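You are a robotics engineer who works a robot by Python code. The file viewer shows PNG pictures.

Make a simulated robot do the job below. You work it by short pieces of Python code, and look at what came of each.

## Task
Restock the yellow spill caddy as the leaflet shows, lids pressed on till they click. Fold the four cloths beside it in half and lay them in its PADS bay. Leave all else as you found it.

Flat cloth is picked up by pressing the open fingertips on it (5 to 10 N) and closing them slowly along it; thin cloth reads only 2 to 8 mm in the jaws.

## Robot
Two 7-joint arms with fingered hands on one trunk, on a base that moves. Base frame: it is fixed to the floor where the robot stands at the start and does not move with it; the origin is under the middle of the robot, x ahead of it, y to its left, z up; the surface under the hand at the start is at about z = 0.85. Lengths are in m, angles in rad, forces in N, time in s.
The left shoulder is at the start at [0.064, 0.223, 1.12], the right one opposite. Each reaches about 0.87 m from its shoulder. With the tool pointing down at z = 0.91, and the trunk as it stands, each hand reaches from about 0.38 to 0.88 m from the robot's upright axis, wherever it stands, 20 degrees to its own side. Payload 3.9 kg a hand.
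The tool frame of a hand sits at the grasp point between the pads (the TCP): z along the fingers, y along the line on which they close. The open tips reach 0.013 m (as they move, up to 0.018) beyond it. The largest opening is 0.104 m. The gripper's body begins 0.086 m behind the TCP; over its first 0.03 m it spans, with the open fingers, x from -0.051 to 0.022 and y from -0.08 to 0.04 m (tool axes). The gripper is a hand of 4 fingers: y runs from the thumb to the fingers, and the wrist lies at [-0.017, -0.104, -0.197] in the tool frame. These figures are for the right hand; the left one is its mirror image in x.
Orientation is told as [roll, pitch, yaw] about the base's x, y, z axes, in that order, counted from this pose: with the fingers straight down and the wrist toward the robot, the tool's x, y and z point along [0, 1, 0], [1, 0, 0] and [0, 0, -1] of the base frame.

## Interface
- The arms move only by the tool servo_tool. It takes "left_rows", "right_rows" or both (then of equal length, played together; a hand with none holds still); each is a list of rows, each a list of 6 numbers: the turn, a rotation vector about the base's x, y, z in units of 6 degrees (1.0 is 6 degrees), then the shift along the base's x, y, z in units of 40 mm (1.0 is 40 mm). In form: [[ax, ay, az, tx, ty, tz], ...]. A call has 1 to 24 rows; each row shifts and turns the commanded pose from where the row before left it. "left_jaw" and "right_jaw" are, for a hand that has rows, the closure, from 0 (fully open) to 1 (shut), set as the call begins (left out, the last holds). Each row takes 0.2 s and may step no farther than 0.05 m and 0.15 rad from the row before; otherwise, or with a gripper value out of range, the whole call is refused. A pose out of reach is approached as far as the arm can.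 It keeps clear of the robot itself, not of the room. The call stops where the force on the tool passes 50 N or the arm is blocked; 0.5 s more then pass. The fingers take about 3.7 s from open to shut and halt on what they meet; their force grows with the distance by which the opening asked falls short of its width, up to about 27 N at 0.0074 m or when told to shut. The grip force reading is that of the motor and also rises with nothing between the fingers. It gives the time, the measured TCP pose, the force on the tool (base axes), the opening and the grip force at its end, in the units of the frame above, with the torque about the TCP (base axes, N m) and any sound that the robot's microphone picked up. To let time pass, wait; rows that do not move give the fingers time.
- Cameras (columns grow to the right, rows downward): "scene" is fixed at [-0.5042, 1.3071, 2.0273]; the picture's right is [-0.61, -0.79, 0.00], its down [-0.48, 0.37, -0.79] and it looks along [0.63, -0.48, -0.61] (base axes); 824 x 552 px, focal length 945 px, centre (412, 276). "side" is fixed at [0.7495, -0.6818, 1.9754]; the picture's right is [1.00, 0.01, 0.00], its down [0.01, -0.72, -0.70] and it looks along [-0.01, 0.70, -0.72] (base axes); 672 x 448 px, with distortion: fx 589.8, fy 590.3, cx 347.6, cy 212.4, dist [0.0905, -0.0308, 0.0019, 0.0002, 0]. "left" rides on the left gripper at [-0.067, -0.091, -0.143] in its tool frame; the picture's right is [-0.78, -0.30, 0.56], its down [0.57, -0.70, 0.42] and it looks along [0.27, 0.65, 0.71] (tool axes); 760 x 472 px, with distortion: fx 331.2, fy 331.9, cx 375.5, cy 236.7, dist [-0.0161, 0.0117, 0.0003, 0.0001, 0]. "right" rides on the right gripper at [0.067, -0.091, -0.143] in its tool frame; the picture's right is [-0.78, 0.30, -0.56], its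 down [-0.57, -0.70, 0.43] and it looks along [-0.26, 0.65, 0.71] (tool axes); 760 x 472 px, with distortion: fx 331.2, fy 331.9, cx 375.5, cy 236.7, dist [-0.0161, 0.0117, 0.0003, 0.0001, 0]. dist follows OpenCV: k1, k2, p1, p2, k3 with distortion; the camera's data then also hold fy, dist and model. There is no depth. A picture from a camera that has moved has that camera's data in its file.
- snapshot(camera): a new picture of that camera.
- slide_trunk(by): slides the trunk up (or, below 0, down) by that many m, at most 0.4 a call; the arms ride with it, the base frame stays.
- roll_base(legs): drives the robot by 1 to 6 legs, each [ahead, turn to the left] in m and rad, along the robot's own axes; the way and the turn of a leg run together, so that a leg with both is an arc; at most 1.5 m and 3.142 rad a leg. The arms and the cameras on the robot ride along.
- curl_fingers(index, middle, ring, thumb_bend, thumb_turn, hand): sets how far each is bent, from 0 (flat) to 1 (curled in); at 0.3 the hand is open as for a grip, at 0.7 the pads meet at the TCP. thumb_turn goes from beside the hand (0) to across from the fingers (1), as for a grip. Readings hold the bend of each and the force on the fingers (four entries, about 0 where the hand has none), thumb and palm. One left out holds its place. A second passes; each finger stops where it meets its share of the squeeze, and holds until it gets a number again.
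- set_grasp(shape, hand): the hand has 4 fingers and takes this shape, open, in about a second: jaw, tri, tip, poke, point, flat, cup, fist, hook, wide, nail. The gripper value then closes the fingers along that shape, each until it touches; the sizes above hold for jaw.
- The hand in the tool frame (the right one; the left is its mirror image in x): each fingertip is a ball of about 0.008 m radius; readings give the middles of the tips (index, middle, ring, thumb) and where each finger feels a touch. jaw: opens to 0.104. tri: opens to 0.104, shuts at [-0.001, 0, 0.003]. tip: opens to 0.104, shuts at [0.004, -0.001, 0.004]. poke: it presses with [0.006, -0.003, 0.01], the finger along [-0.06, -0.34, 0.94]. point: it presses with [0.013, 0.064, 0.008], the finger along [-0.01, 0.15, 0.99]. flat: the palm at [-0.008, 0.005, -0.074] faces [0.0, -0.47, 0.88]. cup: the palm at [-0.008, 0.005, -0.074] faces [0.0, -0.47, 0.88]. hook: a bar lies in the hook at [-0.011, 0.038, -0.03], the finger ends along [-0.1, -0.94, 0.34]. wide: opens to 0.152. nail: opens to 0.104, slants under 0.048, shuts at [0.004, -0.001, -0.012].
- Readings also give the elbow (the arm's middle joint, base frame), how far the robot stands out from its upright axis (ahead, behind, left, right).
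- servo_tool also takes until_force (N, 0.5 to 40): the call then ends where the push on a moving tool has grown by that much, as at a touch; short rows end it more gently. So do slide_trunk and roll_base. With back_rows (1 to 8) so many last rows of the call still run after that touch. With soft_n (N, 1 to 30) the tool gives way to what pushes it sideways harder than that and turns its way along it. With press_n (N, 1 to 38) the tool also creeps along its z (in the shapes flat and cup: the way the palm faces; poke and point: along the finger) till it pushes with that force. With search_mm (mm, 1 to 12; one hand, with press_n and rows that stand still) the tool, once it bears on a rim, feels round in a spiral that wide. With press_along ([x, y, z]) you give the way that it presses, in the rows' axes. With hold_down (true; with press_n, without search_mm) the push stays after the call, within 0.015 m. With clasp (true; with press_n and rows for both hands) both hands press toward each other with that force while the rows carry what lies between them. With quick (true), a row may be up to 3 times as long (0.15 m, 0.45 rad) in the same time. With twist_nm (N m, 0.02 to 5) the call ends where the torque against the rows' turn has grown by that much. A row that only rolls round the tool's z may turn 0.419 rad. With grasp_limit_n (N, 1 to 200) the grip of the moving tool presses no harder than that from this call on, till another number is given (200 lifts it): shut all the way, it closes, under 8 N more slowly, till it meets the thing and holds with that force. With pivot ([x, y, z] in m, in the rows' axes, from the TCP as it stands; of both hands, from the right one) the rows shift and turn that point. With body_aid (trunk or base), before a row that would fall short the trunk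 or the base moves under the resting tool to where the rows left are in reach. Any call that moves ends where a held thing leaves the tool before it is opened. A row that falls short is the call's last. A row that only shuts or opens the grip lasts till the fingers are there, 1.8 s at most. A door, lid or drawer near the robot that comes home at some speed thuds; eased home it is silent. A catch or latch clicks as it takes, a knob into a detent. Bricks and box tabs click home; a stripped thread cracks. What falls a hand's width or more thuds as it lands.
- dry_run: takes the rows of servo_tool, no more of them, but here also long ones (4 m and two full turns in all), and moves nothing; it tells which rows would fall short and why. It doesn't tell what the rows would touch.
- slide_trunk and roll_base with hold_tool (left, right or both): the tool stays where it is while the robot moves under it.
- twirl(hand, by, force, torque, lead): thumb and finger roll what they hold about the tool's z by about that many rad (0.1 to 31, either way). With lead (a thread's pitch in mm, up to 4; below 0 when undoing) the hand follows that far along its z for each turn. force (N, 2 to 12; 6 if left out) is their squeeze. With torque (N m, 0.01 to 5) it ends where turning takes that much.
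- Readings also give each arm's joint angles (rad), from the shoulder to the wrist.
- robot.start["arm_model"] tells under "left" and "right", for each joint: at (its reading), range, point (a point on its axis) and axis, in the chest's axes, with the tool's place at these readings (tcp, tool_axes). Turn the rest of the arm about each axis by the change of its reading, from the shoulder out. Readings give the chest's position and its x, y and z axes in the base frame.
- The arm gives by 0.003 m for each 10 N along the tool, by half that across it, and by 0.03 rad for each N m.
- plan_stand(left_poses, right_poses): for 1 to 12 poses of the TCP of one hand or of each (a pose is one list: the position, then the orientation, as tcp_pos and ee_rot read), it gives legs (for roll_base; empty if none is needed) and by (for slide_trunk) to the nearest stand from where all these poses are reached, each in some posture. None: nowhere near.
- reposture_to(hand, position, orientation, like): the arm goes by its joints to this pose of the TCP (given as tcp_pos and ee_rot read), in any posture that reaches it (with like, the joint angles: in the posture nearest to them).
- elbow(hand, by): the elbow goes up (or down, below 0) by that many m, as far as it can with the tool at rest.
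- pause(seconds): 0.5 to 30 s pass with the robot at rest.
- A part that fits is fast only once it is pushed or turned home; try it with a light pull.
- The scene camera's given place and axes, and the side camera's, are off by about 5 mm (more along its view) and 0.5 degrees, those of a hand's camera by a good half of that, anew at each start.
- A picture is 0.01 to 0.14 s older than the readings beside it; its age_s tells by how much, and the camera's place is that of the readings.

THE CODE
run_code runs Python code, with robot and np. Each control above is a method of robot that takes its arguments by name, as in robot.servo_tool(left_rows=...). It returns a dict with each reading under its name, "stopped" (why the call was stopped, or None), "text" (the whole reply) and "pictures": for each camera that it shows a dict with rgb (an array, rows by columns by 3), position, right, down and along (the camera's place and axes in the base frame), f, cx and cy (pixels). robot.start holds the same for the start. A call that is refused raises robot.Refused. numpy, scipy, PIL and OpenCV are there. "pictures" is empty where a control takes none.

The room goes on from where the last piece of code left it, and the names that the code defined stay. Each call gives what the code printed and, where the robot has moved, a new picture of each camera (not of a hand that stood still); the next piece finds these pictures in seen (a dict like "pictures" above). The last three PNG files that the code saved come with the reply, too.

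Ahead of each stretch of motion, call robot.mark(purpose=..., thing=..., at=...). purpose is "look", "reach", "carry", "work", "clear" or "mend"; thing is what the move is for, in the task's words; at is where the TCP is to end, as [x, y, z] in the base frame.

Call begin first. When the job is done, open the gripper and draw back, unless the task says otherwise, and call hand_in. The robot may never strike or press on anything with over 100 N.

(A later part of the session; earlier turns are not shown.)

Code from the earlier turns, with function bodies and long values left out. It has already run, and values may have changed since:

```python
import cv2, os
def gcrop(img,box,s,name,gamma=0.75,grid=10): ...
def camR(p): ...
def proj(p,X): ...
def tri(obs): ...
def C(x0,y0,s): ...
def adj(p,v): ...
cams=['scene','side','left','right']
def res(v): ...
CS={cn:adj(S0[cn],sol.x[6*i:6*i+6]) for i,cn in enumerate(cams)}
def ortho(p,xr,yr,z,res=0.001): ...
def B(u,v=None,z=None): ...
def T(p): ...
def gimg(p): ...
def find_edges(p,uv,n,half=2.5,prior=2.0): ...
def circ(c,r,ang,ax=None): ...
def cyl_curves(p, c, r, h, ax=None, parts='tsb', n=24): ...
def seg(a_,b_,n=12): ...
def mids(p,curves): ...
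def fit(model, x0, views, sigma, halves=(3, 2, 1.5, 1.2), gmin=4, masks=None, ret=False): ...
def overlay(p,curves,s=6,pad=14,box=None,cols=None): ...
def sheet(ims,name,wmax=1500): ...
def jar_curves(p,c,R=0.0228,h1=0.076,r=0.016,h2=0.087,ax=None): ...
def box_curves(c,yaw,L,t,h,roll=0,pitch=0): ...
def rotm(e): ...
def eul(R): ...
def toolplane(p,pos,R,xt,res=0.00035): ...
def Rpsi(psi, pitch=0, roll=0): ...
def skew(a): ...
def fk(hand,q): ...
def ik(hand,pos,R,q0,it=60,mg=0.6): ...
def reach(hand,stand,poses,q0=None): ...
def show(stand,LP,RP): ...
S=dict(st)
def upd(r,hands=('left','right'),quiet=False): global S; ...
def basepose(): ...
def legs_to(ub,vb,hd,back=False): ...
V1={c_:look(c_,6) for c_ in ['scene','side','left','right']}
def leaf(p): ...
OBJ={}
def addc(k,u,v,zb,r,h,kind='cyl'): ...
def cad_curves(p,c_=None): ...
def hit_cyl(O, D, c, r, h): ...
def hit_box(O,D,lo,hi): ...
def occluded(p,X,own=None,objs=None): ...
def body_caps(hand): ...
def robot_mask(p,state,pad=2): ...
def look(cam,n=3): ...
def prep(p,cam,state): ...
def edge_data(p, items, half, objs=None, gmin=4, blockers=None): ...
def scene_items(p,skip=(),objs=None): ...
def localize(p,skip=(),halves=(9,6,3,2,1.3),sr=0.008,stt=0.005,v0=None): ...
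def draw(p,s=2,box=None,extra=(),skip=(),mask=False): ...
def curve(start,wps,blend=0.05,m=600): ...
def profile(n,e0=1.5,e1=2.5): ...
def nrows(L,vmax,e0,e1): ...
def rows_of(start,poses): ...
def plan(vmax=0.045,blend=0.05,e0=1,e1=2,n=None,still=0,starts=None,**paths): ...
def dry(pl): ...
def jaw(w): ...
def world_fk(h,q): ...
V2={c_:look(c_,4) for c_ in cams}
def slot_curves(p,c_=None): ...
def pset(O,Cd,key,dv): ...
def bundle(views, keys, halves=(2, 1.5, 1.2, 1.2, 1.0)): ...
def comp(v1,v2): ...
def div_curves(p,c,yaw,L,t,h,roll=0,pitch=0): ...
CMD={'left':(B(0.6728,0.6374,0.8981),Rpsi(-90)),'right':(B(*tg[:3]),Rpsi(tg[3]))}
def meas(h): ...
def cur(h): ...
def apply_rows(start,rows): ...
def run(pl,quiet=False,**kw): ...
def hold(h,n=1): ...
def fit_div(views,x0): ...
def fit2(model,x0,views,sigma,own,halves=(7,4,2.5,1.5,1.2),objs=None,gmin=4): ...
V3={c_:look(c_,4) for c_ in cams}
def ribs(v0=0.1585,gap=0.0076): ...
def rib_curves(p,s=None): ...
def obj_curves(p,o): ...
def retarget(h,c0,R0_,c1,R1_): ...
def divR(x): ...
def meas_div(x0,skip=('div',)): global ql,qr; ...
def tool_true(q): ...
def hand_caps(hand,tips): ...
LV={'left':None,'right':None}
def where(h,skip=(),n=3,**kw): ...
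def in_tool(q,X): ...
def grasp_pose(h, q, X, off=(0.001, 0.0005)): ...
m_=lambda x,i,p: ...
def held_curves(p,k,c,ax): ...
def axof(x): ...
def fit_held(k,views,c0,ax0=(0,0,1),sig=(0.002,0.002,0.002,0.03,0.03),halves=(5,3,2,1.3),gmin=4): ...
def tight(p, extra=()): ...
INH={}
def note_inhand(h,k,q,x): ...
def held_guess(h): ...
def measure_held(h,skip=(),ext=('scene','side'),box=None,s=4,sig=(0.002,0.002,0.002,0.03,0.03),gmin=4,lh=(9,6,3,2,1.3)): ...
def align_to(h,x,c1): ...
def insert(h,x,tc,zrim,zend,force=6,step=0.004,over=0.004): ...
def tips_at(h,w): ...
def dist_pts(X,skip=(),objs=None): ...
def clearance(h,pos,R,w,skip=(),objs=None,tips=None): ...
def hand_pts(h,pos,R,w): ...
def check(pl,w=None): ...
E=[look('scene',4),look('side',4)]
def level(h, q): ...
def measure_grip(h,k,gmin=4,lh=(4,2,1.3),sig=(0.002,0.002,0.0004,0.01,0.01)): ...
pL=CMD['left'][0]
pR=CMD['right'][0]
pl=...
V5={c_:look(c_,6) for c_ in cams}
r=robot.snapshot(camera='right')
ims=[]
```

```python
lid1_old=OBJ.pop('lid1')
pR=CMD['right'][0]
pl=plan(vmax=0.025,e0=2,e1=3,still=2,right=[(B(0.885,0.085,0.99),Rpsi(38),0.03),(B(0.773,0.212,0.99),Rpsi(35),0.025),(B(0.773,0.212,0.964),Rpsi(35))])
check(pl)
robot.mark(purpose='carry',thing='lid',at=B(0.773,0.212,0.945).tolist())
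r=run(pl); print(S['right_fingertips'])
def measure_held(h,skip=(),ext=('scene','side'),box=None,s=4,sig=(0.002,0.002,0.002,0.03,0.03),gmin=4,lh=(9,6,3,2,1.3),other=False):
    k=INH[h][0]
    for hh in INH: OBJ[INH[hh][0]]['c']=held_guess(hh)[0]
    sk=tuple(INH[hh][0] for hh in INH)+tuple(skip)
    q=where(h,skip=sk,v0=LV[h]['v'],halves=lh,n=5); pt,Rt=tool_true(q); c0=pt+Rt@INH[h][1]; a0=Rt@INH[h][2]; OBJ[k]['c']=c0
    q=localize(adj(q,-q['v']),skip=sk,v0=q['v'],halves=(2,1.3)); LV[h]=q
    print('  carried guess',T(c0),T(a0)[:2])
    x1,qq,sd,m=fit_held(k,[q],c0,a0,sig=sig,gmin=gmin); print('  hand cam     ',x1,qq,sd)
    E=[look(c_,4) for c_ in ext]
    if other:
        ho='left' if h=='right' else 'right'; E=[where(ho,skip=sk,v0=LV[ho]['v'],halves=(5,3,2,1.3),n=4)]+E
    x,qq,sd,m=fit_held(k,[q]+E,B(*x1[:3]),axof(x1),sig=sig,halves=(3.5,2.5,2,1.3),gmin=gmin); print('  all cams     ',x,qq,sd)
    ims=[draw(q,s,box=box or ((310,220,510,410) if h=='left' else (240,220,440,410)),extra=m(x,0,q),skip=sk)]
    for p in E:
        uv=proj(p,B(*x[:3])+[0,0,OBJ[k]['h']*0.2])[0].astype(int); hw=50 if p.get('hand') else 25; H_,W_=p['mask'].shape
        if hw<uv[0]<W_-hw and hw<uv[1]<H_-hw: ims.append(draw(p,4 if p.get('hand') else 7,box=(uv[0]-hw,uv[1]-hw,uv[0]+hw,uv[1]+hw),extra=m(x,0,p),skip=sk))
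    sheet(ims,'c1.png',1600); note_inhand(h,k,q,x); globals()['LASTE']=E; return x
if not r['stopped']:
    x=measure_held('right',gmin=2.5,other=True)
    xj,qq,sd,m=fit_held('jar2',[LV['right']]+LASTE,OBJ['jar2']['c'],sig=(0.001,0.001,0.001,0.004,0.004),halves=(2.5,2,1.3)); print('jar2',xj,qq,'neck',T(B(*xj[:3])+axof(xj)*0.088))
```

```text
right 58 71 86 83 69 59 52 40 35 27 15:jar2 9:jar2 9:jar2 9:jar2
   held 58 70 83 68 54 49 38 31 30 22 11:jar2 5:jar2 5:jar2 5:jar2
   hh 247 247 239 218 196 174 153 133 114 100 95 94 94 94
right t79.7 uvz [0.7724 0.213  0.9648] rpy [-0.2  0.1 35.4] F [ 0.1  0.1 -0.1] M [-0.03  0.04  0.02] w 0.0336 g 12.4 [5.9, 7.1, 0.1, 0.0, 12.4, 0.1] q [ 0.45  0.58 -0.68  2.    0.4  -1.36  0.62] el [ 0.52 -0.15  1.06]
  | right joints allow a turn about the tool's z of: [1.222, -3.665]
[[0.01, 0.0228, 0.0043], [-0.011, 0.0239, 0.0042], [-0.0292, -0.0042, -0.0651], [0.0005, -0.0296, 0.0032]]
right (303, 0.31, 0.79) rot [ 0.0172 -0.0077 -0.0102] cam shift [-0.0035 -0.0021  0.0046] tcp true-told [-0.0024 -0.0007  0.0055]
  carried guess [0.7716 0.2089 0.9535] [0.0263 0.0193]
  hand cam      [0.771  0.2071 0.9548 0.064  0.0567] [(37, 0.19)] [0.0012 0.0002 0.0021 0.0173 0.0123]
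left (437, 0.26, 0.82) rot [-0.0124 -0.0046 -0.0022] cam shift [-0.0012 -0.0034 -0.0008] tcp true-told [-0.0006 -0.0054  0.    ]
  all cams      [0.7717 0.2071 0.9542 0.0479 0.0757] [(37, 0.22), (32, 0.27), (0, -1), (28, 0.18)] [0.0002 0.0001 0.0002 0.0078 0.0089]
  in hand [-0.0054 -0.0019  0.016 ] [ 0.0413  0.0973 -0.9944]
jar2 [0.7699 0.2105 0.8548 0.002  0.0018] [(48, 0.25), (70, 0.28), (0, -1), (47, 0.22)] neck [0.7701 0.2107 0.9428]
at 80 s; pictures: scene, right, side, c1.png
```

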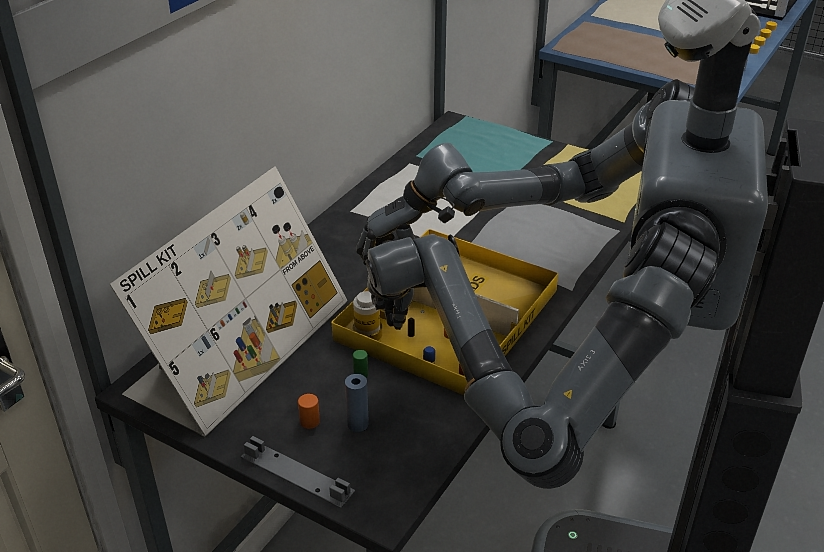

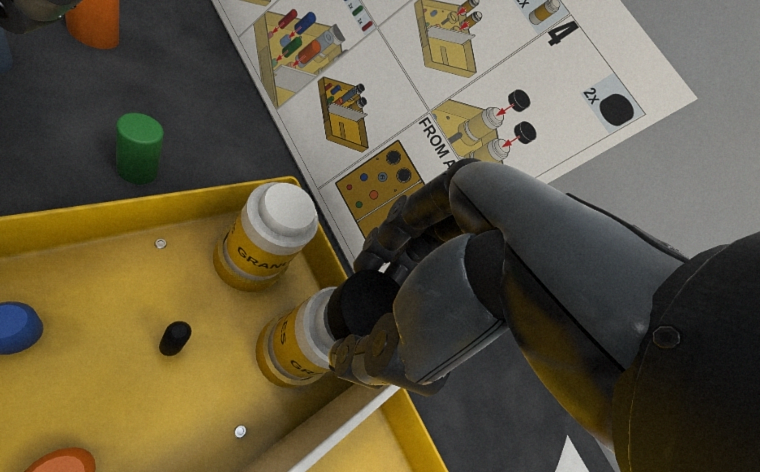

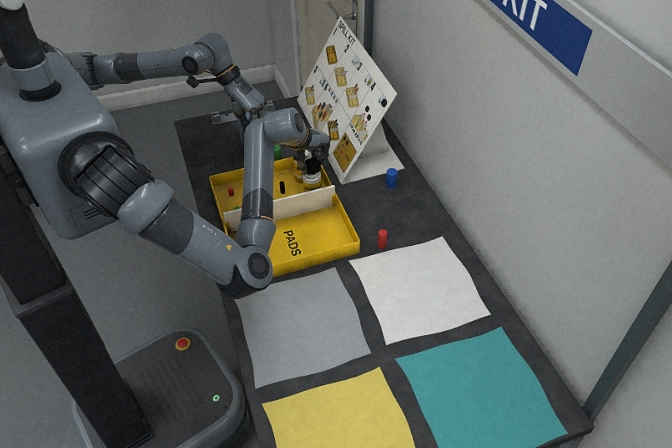

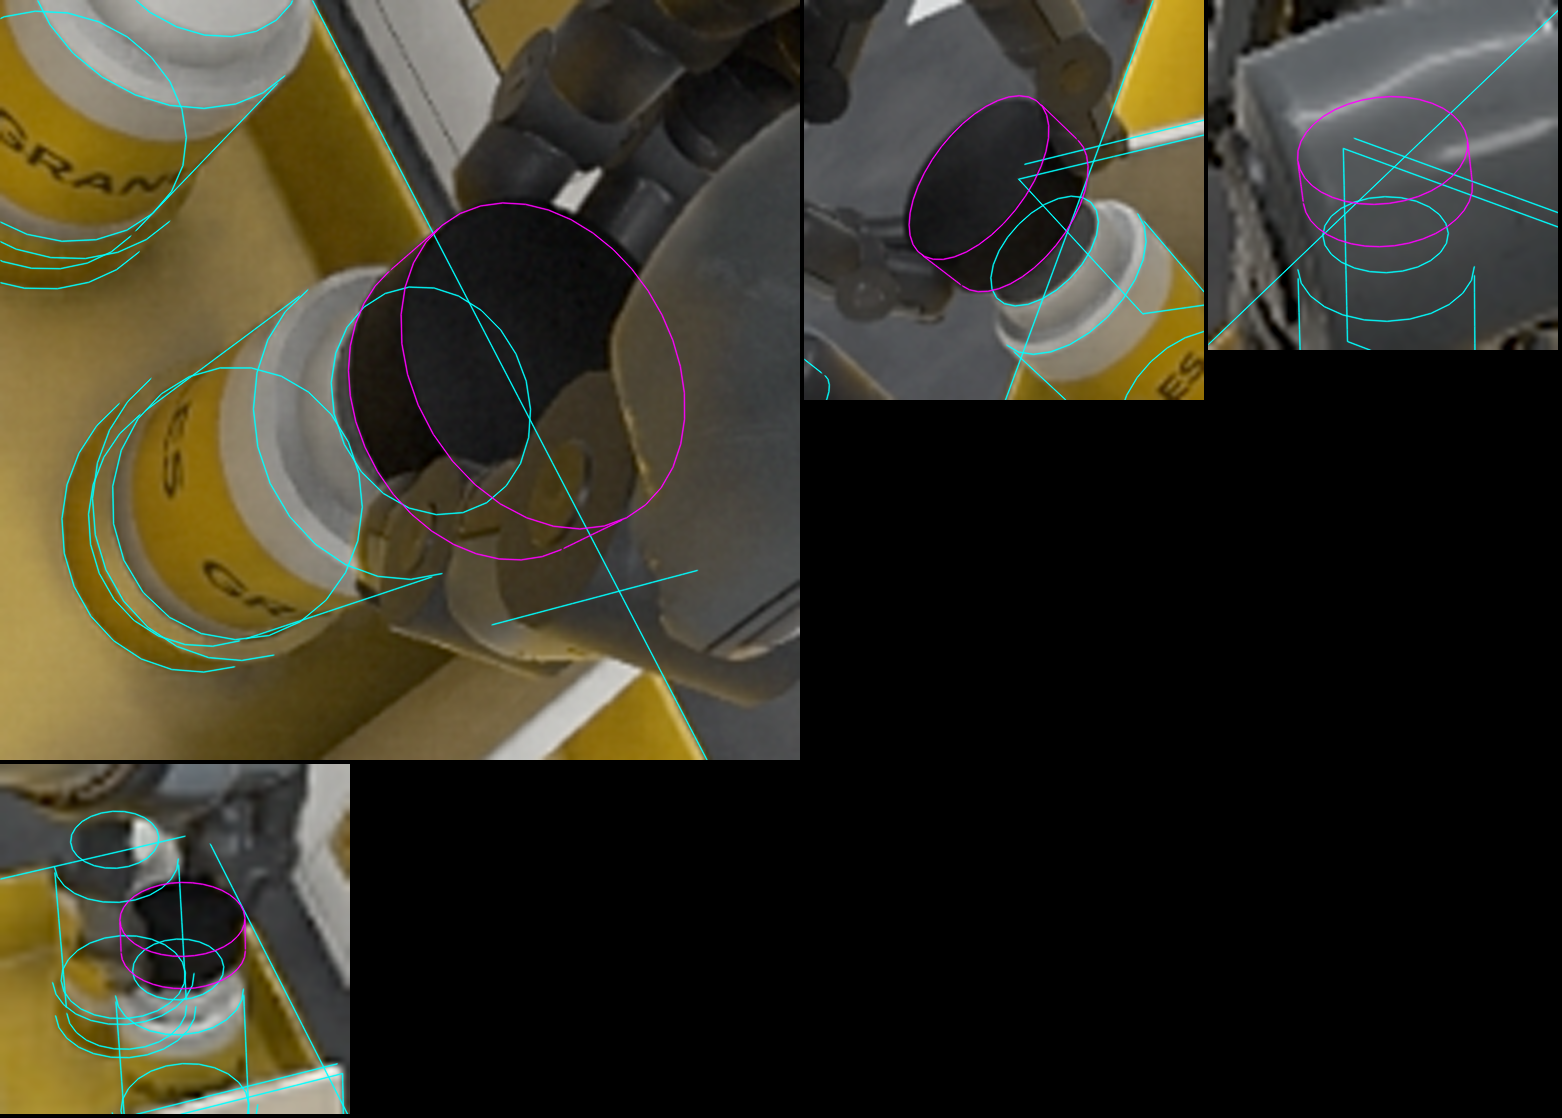

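```python
xx=x.copy(); xx[3:]=[0.05,0.07]
robot.mark(purpose='work',thing='lid',at=B(0.772,0.215,0.942).tolist())
t1=align_to('right',xx,B(0.7701,0.2107,0.9428+0.004))
mid=(t1[0]+[0,0,0.004],t1[1])
pl={'right_rows':rows_of(CMD['right'],[mid,t1]+[(t1[0]-[0,0,d_],t1[1]) for d_ in np.arange(0.002,0.0221,0.002)])}
z0=t1[0][2]; r=run(pl,until_force=12); print('lid bottom about',0.9468+meas('right')[0][2]-z0, S['right_fingertips'])
```

```text
STOPPED: stopped in row 13 (right hand): the force on the tool changed by as much as was asked; the commanded pose now lies on the row's line, as far along as the tool got
right t83.4 uvz [0.7701 0.2161 0.9451] rpy [ 1.3 -4.9 35. ] F [ 0.1 -0.1  3.4] M [-0.07  0.07  0.01] w 0.0348 g 18.3 [8.3, 10.2, 0.1, 0.0, 17.6, 0.1] q [ 0.36  0.58 -0.69  2.    0.3  -1.22  0.64] el [ 0.5  -0.16  1.04]
  | right joints allow a turn about the tool's z of: [1.396, -3.84]
  | stopped in row 13 (right hand): the force on the tool changed by as much as was asked; the commanded pose now lies on the row's line, as far along as the tool got
  (right: aim taken from the reading; it differed by [-0.0008  0.0012  0.0101])
lid bottom about 0.9349392236304677 [[0.0093, 0.0213, 0.0041], [-0.011, 0.0239, 0.0042], [-0.0292, -0.0042, -0.0651], [-0.0005, -0.03, 0.0029]]
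at 83 s; pictures: scene, right, side
```

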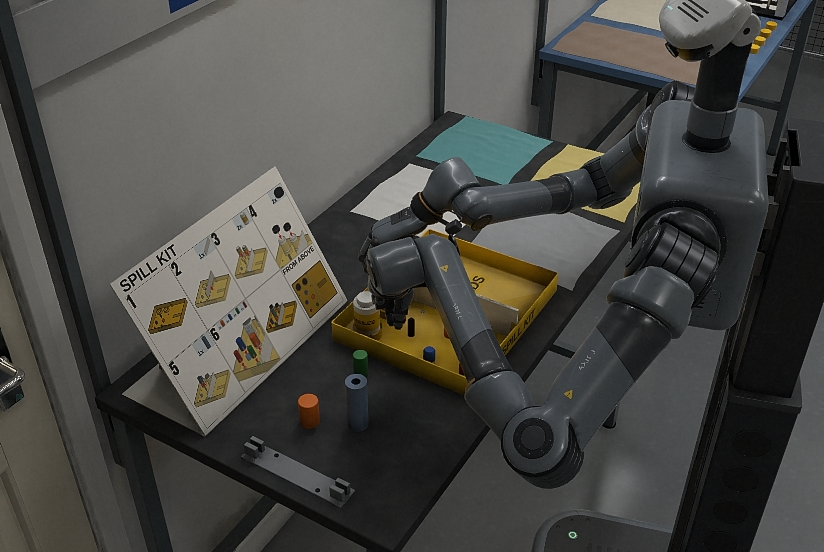

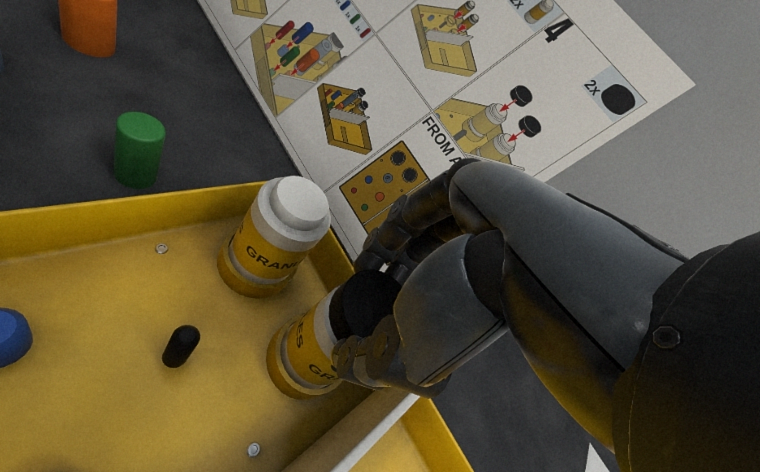

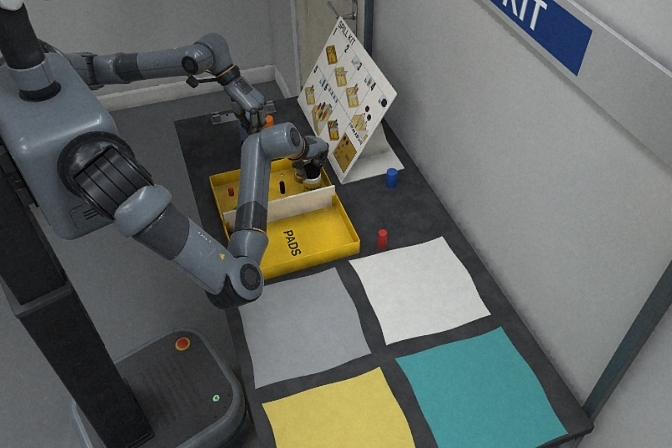

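```python
INH['right']=(INH['right'][0],INH['right'][1],INH['right'][2])
x=measure_held('right',gmin=2.5,other=True,ext=('side',),lh=(4,2,1.3))
p=look('left',4); gcrop(p['rgb'],(310,105,420,215),8,'c2.png',gamma=0.6)
```

```text
right (273, 0.28, 0.82) rot [ 0.019  -0.0074 -0.0099] cam shift [-0.0032 -0.0025  0.0039] tcp true-told [-0.0022 -0.0011  0.0049]
  carried guess [0.7705 0.2109 0.9338] [-0.0076  0.0034]
  hand cam      [0.771  0.2099 0.934  0.0033 0.0626] [(15, 0.07)] [0.0014 0.0004 0.0017 0.0322 0.0193]
left (396, 0.29, 0.81) rot [-0.012  -0.0051 -0.001 ] cam shift [-0.0014 -0.0036 -0.0011] tcp true-told [-0.0007 -0.0054 -0.0002]
  all cams      [ 0.7717  0.2109  0.936  -0.0566 -0.0122] [(17, 0.21), (20, 0.13), (21, 0.41)] [0.0002 0.0002 0.0002 0.0086 0.0124]
  in hand [-0.006  -0.0007  0.0138] [ 0.0563  0.0483 -0.9972]
at 83 s; pictures: c1.png, c2.png
```

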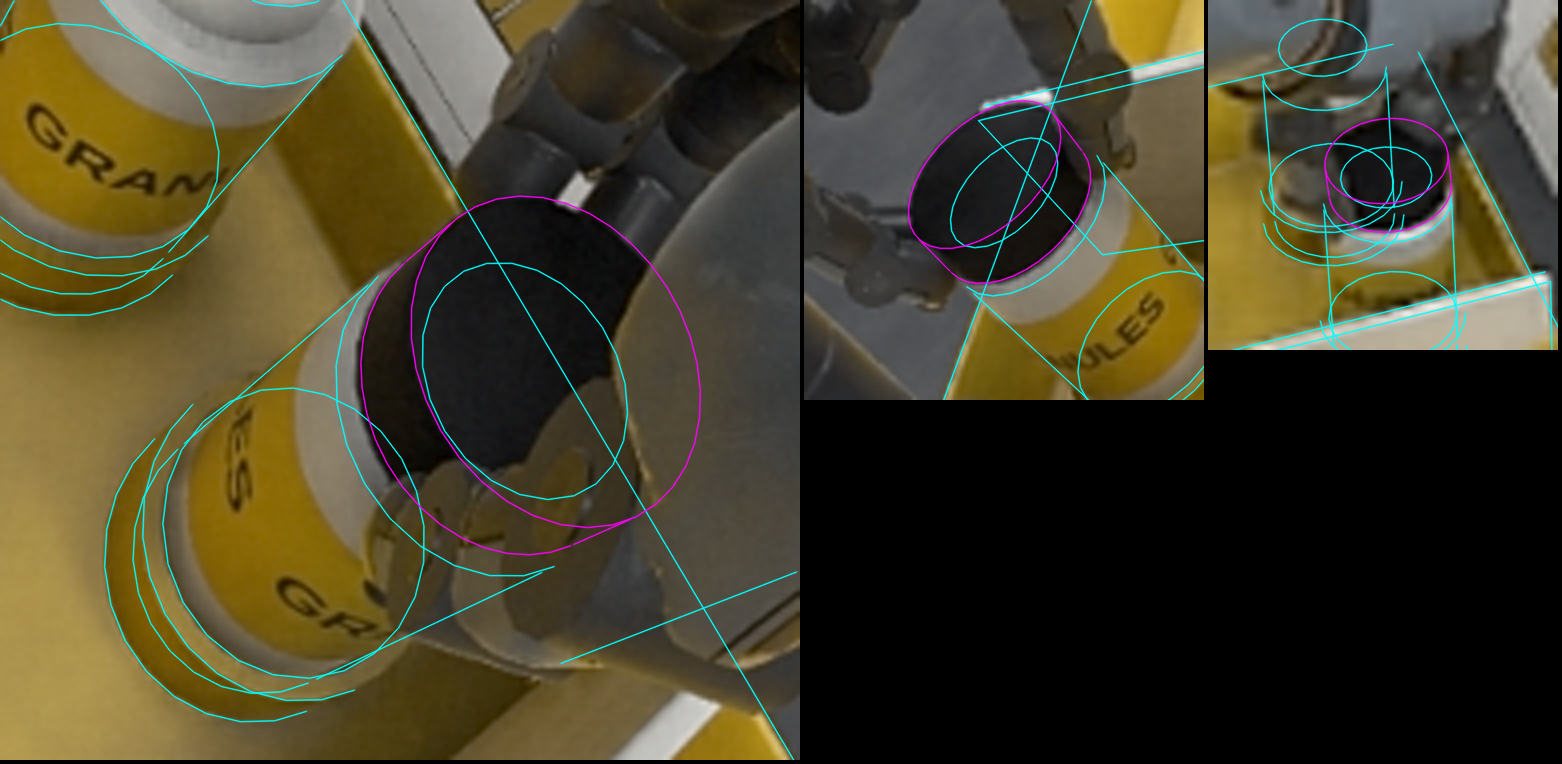

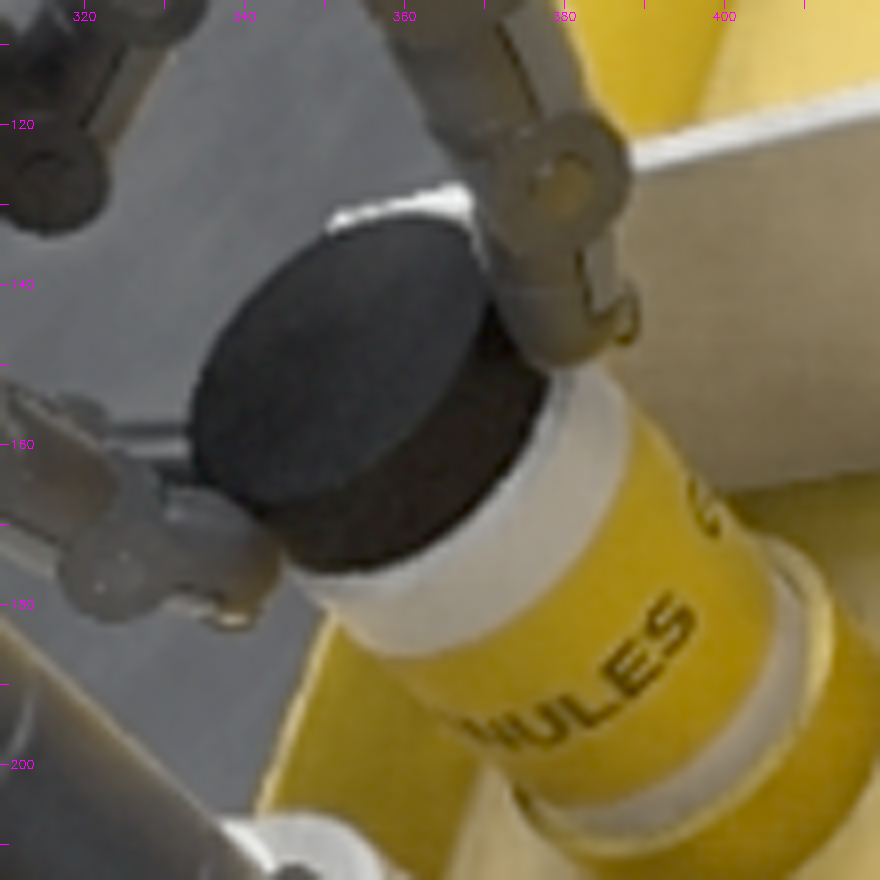

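```python
r=run(hold('right',6),press_n=26,press_along=[0,0,-1]); print(S['right_fingertips'])
p=look('left',4); gcrop(p['rgb'],(310,105,420,215),8,'c2.png',gamma=0.6)
```

```text
right t84.8 uvz [0.7699 0.2163 0.9404] rpy [ 1.3 -5.7 35. ] F [-1.3 -1.7 25.6] M [-0.25  0.24 -0.05] w 0.0354 g 17.7 [8.6, 11.6, 0.0, 0.0, 24.4, 0.0] q [ 0.35  0.57 -0.7   1.99  0.28 -1.19  0.64] el [ 0.5  -0.16  1.04]
  | right joints allow a turn about the tool's z of: [1.396, -3.84]
  | heard: snap
  (right: aim taken from the reading; it differed by [-0.0002  0.0002 -0.0047])
[[0.0088, 0.0223, 0.0039], [-0.011, 0.0239, 0.0042], [-0.0292, -0.0042, -0.0651], [-0.0005, -0.03, 0.0029]]
at 85 s; pictures: scene, right, side, c2.png
```

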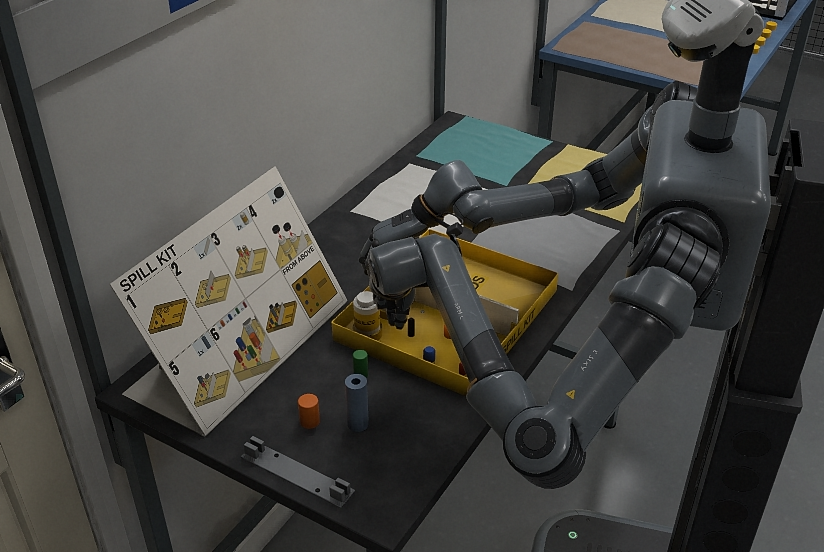

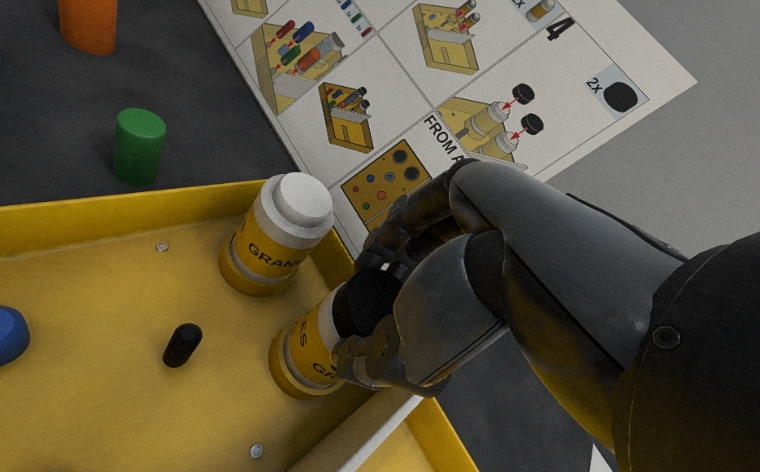

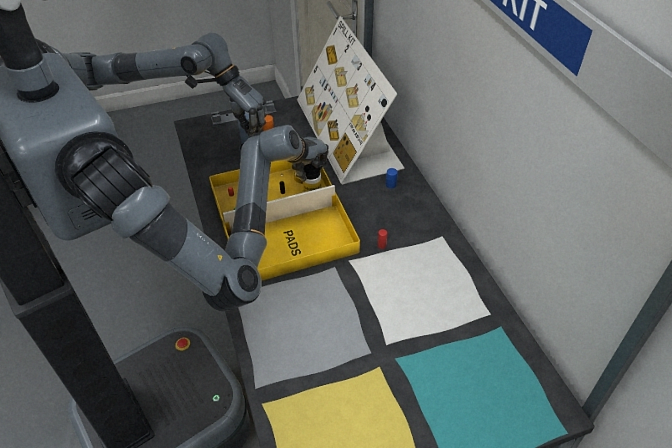

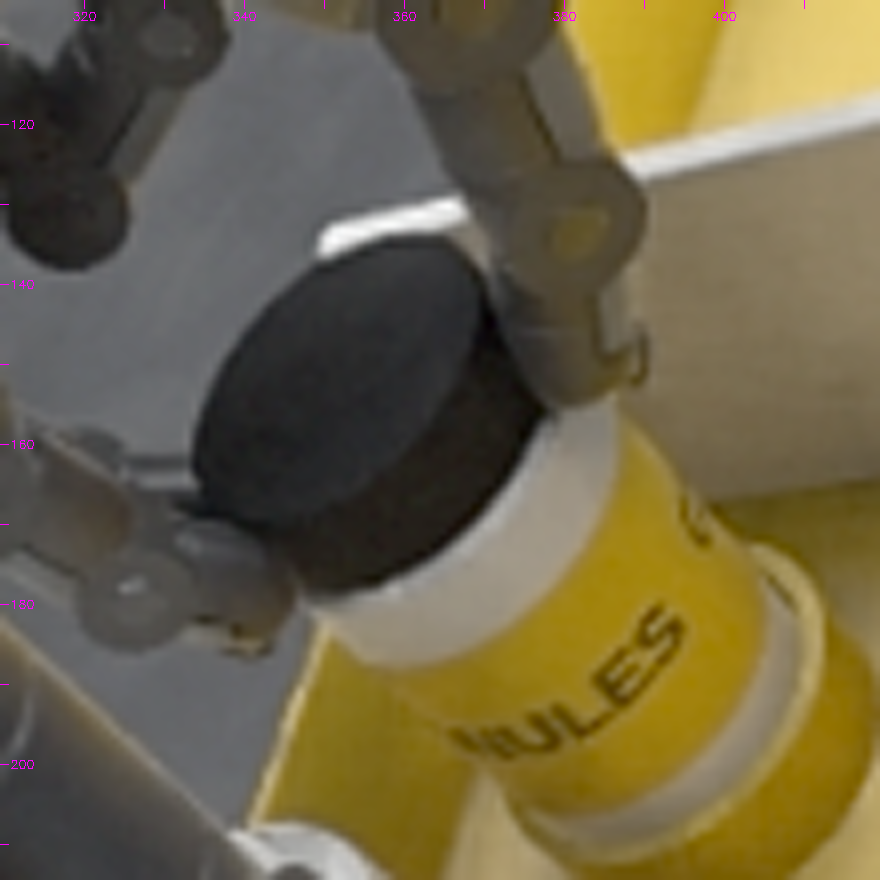

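```python
r=upd(robot.pause(seconds=0.5),['right'])
```

```text
right t85.3 uvz [0.7699 0.2163 0.9404] rpy [ 1.3 -5.6 35. ] F [-1.  -1.7 25.4] M [-0.22  0.24 -0.04] w 0.0354 g 17.8 [8.6, 11.7, 0.1, 0.0, 24.2, 0.1] q [ 0.35  0.57 -0.7   1.99  0.28 -1.19  0.64] el [ 0.5  -0.15  1.04]
at 85 s; pictures: scene, side
```

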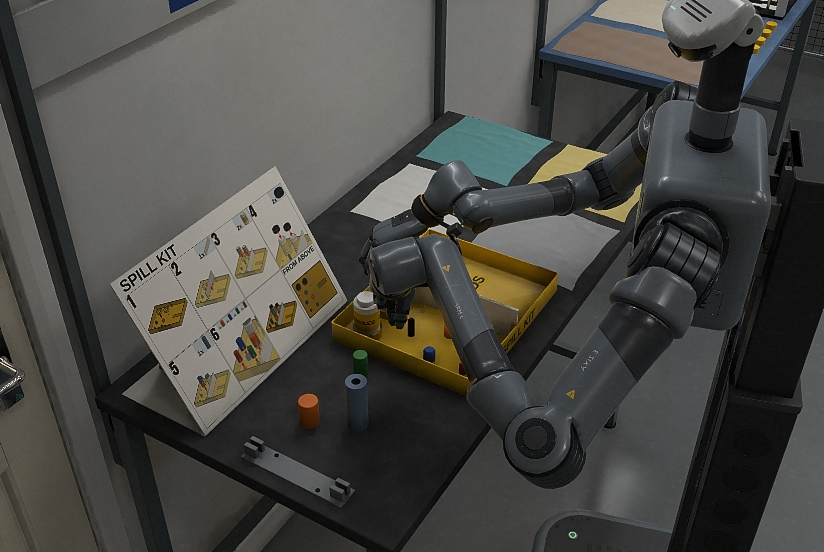

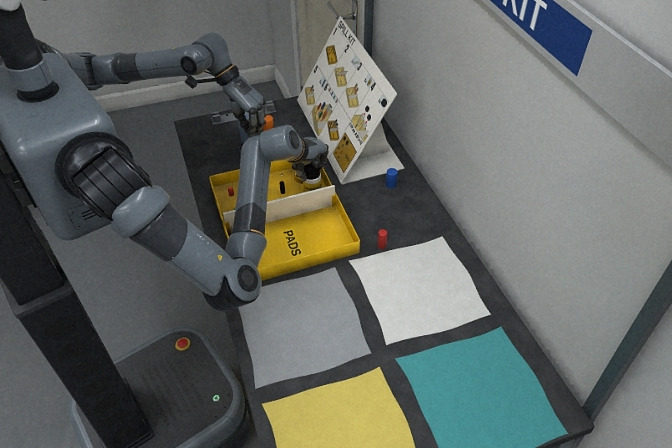

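```python
robot.mark(purpose='clear',thing='lid',at=B(0.80,0.05,1.05).tolist())
run({'right_rows':[[0,0,0,0,0,0.1],[0,0,0,0,0,0.1],[0]*6,[0]*6]},right_jaw=jaw(0.062)); CMD['right']=meas('right')
del INH['right']; OBJ['lid2']['c']=B(0.7701,0.2107,0.9330); OBJ['lid2']['hidden']=True
pR=CMD['right'][0]
pl=plan(e0=1,e1=2,right=[(pR+[0,0,0.07],None,0.04),(B(0.80,0.0,1.05),Rpsi(25))])
check(pl,w={'right':0.062}); run(pl)
V6={c_:look(c_,5) for c_ in cams}
def floorview(p,ur=(-1.2,1.4),vr=(-1.6,2.2),res=0.004,z=0.007):
    us=np.arange(ur[1],ur[0],-res); vs=np.arange(vr[1],vr[0],-res); Vv,U=np.meshgrid(vs,us)
    pts=B(np.stack([U.ravel(),Vv.ravel(),np.full(U.size,z)],1)); c3=(pts-p['position'])@camR(p).T
    uv=proj(p,pts).astype(np.float32); bad=(c3[:,2]<0.05)|(np.abs(c3[:,0]/c3[:,2])>1.4)|(np.abs(c3[:,1]/c3[:,2])>1.0); uv[bad]=-10
    im=np.ascontiguousarray(cv2.remap((255*(p['rgb']/255.)**0.6).astype(np.uint8),uv[:,0].reshape(U.shape),uv[:,1].reshape(U.shape),cv2.INTER_LINEAR))
    px=lambda u,v:(int((vr[1]-v)/res),int((ur[1]-u)/res))
    cv2.rectangle(im,px(0.465,0.68),px(1.085,-0.58),(255,0,255),1)
    for u in np.arange(np.ceil(ur[0]*2)/2,ur[1],0.5):
        for v in np.arange(np.ceil(vr[0]*2)/2,vr[1],0.5): cv2.drawMarker(im,px(u,v),(0,255,255),cv2.MARKER_CROSS,6,1); cv2.putText(im,'%.1f,%.1f'%(u,v),px(u,v),cv2.FONT_HERSHEY_SIMPLEX,0.33,(0,255,255),1)
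    return im
sheet([floorview(V6['scene']),floorview(V6['side'])],'c1.png',1000)
```

```text
right t86.6 uvz [0.7703 0.2157 0.9325] rpy [ 1.4 -4.9 35. ] F [0.3 0.2 0. ] M [-0.03  0.06  0.  ] w 0.0624 g 0.2 [0.0, 0.1, 0.0, 0.0, 0.1, 0.0] q [ 0.35  0.57 -0.7   1.98  0.28 -1.19  0.64] el [ 0.5  -0.16  1.04]
  | right joints allow a turn about the tool's z of: [1.396, -3.84]
  (right: aim taken from the reading; it differed by [ 0.0004 -0.0007 -0.0159])
   right 3:lid2 36 57 77 105 134 141 142
   hh 98 115 152 190 228 266 291 304
right t88.6 uvz [ 0.7998 -0.0007  1.0507] rpy [ 0.2  0.2 25. ] F [0.2 0.2 0. ] M [-0.04  0.04 -0.01] w 0.0621 g 0.1 [0.0, 0.1, 0.0, 0.0, 0.1, 0.0] q [ 0.14  0.88 -0.07  2.24  0.76 -1.47  0.45] el [ 0.47 -0.25  1.09]
  | right joints allow a turn about the tool's z of: [1.047, -3.665]
at 89 s; pictures: scene, right, side, c1.png
```

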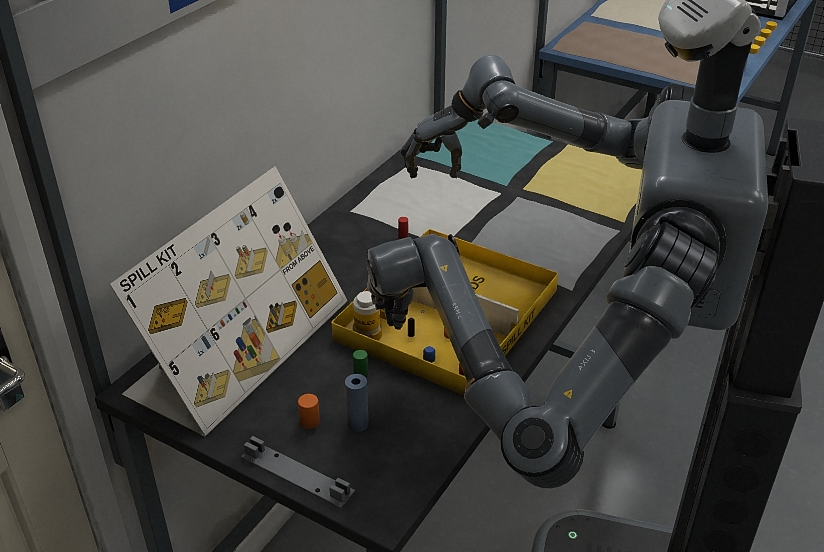

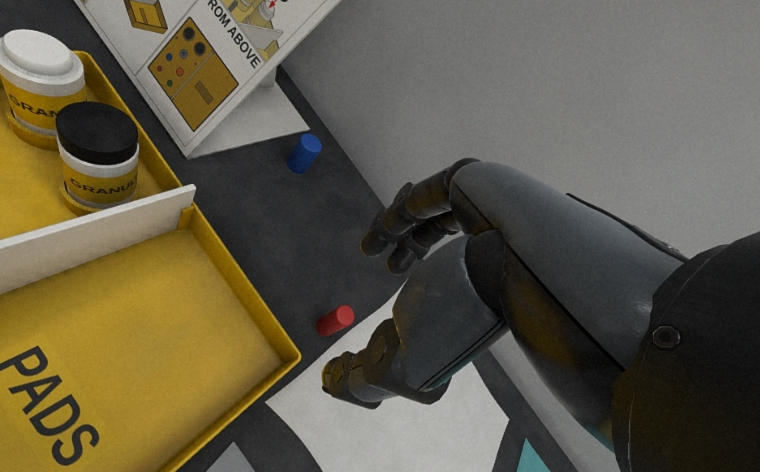

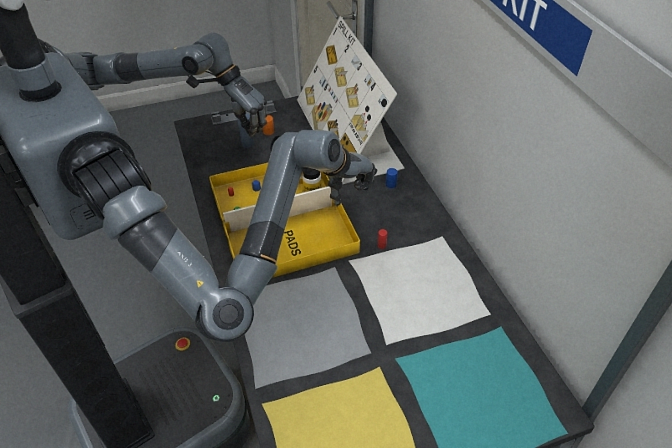

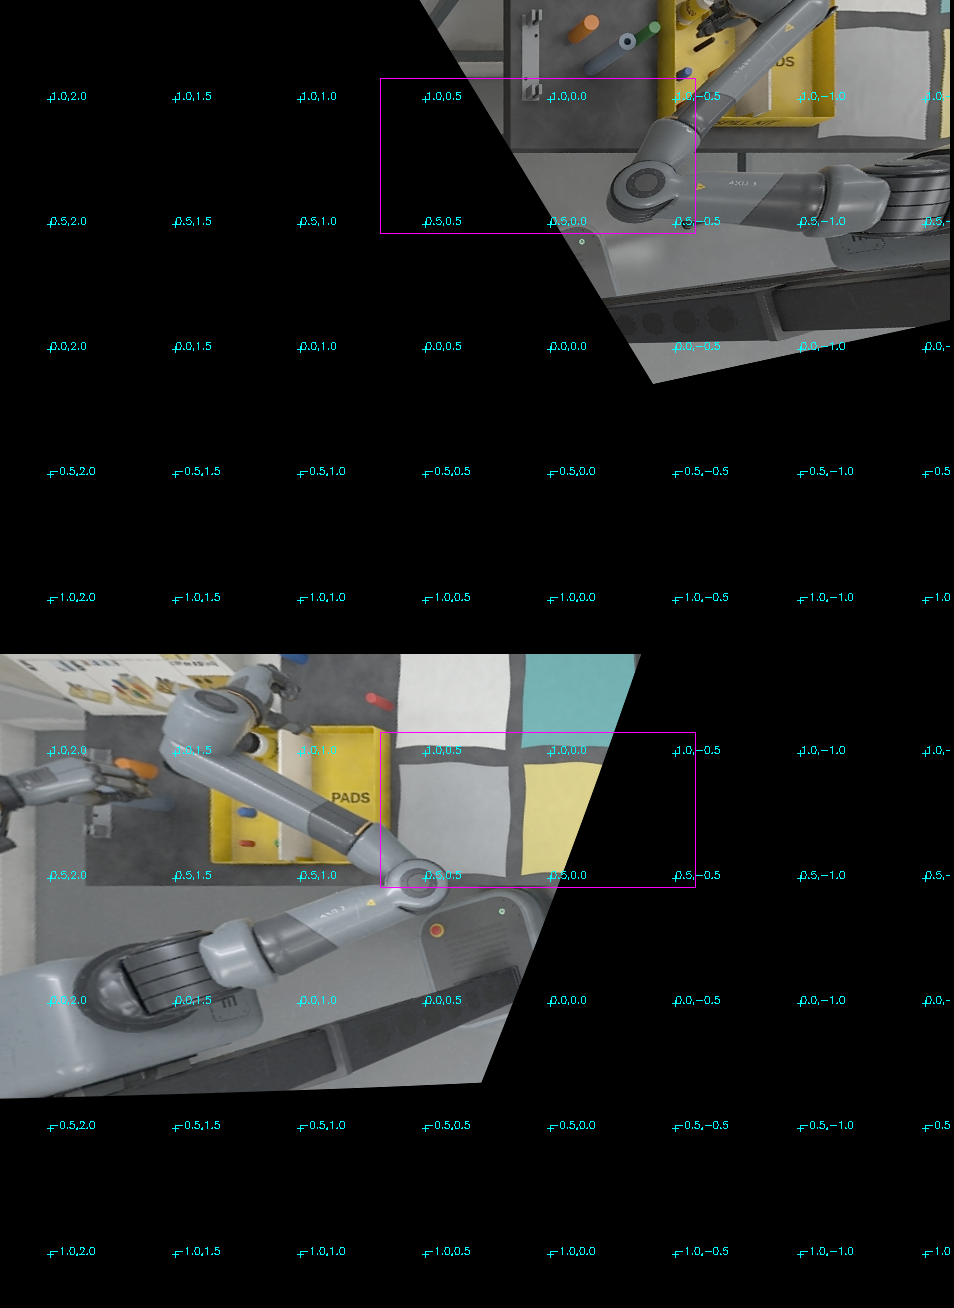

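```python
def cam_at(h,pos,R):
    p0=V6[h]; q={k:p0[k] for k in ('f','fy','cx','cy','dist')}; Rr=R@p0['R'].T
    q['position']=pos+Rr@(p0['position']-p0['tcp'])
    for k in ('right','down','along'): q[k]=Rr@p0[k]
    return q
HM=np.ones((472,760),np.uint8); cv2.fillPoly(HM,[np.array([[0,250],[60,250],[270,150],[300,160],[400,280],[400,335],[330,360],[230,335],[100,472],[0,472]])],0)
def cover(h,pos,R,ur=(-1.5,1.2),vr=(-1.2,2.2),res=0.02):
    q=cam_at(h,pos,R); us=np.arange(ur[1],ur[0],-res); vs=np.arange(vr[1],vr[0],-res); Vv,U=np.meshgrid(vs,us)
    pts=B(np.stack([U.ravel(),Vv.ravel(),np.zeros(U.size)],1)); c3=(pts-q['position'])@camR(q).T; uv=proj(q,pts)
    ok=(c3[:,2]>0.05)&(np.abs(c3[:,0]/c3[:,2])<1.3)&(np.abs(c3[:,1]/c3[:,2])<0.9)&(uv[:,0]>0)&(uv[:,0]<759)&(uv[:,1]>0)&(uv[:,1]<471)
    ok[ok]&=HM[uv[ok,1].astype(int),(uv[ok,0] if h=='left' else 759-uv[ok,0]).astype(int)]>0
    ok&=~hit_box(q['position'],pts-q['position'],(0.465,-0.58,0.79),(1.085,0.68,0.85))
    ub,vb,_,_=basepose(); ok&=~hit_box(q['position'],pts-q['position'],(ub-0.26,vb-0.26,0),(ub+0.26,vb+0.26,0.2))
    im=np.ascontiguousarray(np.repeat((ok.reshape(U.shape)*160+40).astype(np.uint8)[...,None],3,2)); im=cv2.resize(im,None,fx=2,fy=2,interpolation=cv2.INTER_NEAREST)
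    px=lambda u,v:(int((vr[1]-v)/res*2),int((ur[1]-u)/res*2)); cv2.rectangle(im,px(0.465,0.68),px(1.085,-0.58),(255,0,255),1); cv2.circle(im,px(ub,vb),20,(255,255,0),1)
    return im
ims=[]
for P_ in [(0.42,0.70,1.1,-10,0),(0.36,0.75,1.1,30,0),(0.36,0.75,1.1,30,25),(0.30,0.80,1.15,70,20),(0.2,0.85,1.15,110,0),(0.2,0.85,1.15,110,25),(0.05,0.85,1.15,150,10),(0.42,0.75,1.15,-60,35)]:
    e,m,j,el,q=reach('left',basepose(),[P_])[0]; im=cover('left',B(*P_[:3]),Rpsi(*P_[3:])); cv2.putText(im,str(P_)+' %.2f'%(m if e<0.002 else -1),(4,260),cv2.FONT_HERSHEY_SIMPLEX,0.45,(0,255,255),1); ims.append(im)
sheet(ims,'c1.png',1400)
```

```text
at 89 s; pictures: c1.png
```

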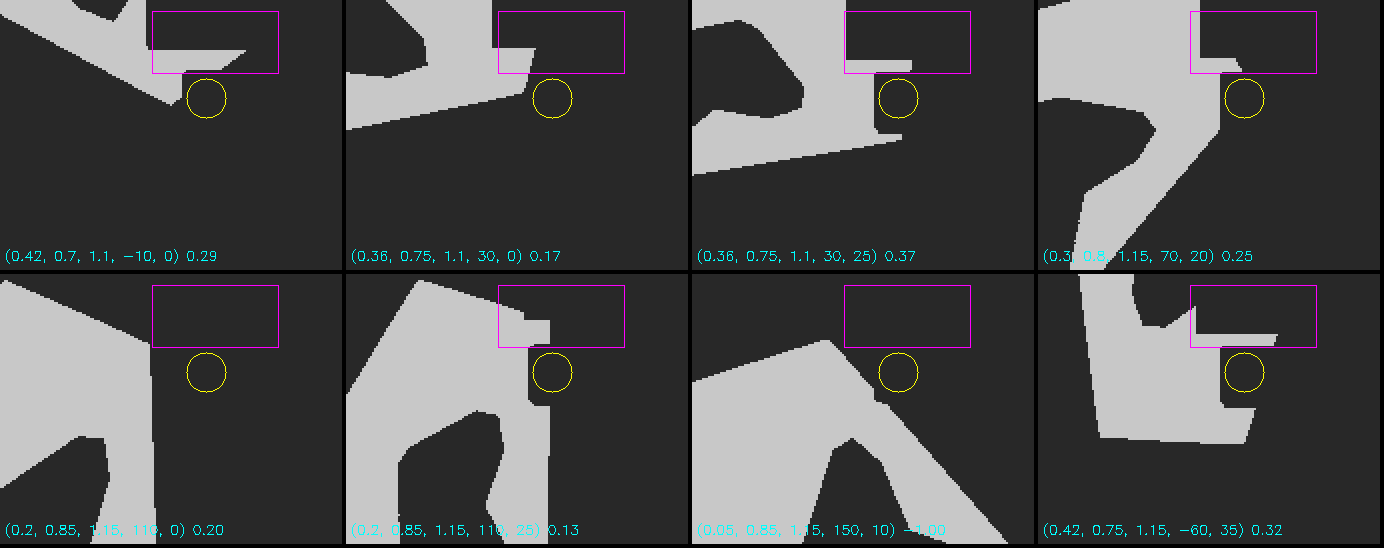

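```python
P_=(0.33,0.76,1.10,-50,35); print(reach('left',basepose(),[P_])[0])
pl=plan(left=[(B(0.58,0.47,1.07),Rpsi(-50,8),0.08),(B(*P_[:3]),Rpsi(*P_[3:]))],still=1)
check(pl); r=dry(pl)
if 'every row is in reach' in r['text']:
    robot.mark(purpose='mend',thing='dropped lid',at=B(*P_[:3]).tolist())
    run(pl,left_jaw=jaw(0.066))
    p=look('left',5); gcrop(p['rgb'],(0,0,760,472),2,'c1.png',gamma=0.6,grid=20)
```

```text
(np.float64(6.699536326612513e-06), np.float64(0.2613783844383417), np.int64(5), array([0.0446, 0.6062, 1.2569]), array([-0.8162,  1.3341,  0.9488,  2.0863,  1.6176, -1.7458, -1.0278]))
   left 87 84 94 110 131 153 179 206 236 269 303 340 361 372 372
   hh 313 334 359 388 421 455 490 525 561 598 635 672 697 709 709
DRY {'left_rows': 15} every row is in reach
left fingertips at the last pose, as now bent (base frame): [[0.037, 0.821, 1.093], [0.045, 0.837, 1.094], [0.078, 0.84, 1.152], [0.033, 0.831, 1.1]]
left t91.8 uvz [0.3282 0.7618 1.1   ] rpy [  0.2  34.7 -50. ] F [-0.  -0.3 -0.3] M [ 0.06 -0.01 -0.01] w 0.0663 g 0.1 [0.0, 0.0, 0.0, 0.1, 0.0, 0.0] q [-0.74  1.3   0.92  2.08  1.59 -1.8  -1.04] el [0.05 0.6  1.24]
  | left joints allow a turn about the tool's z of: [1.222, -5.585]
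at 92 s; pictures: scene, left, side, c1.png
```

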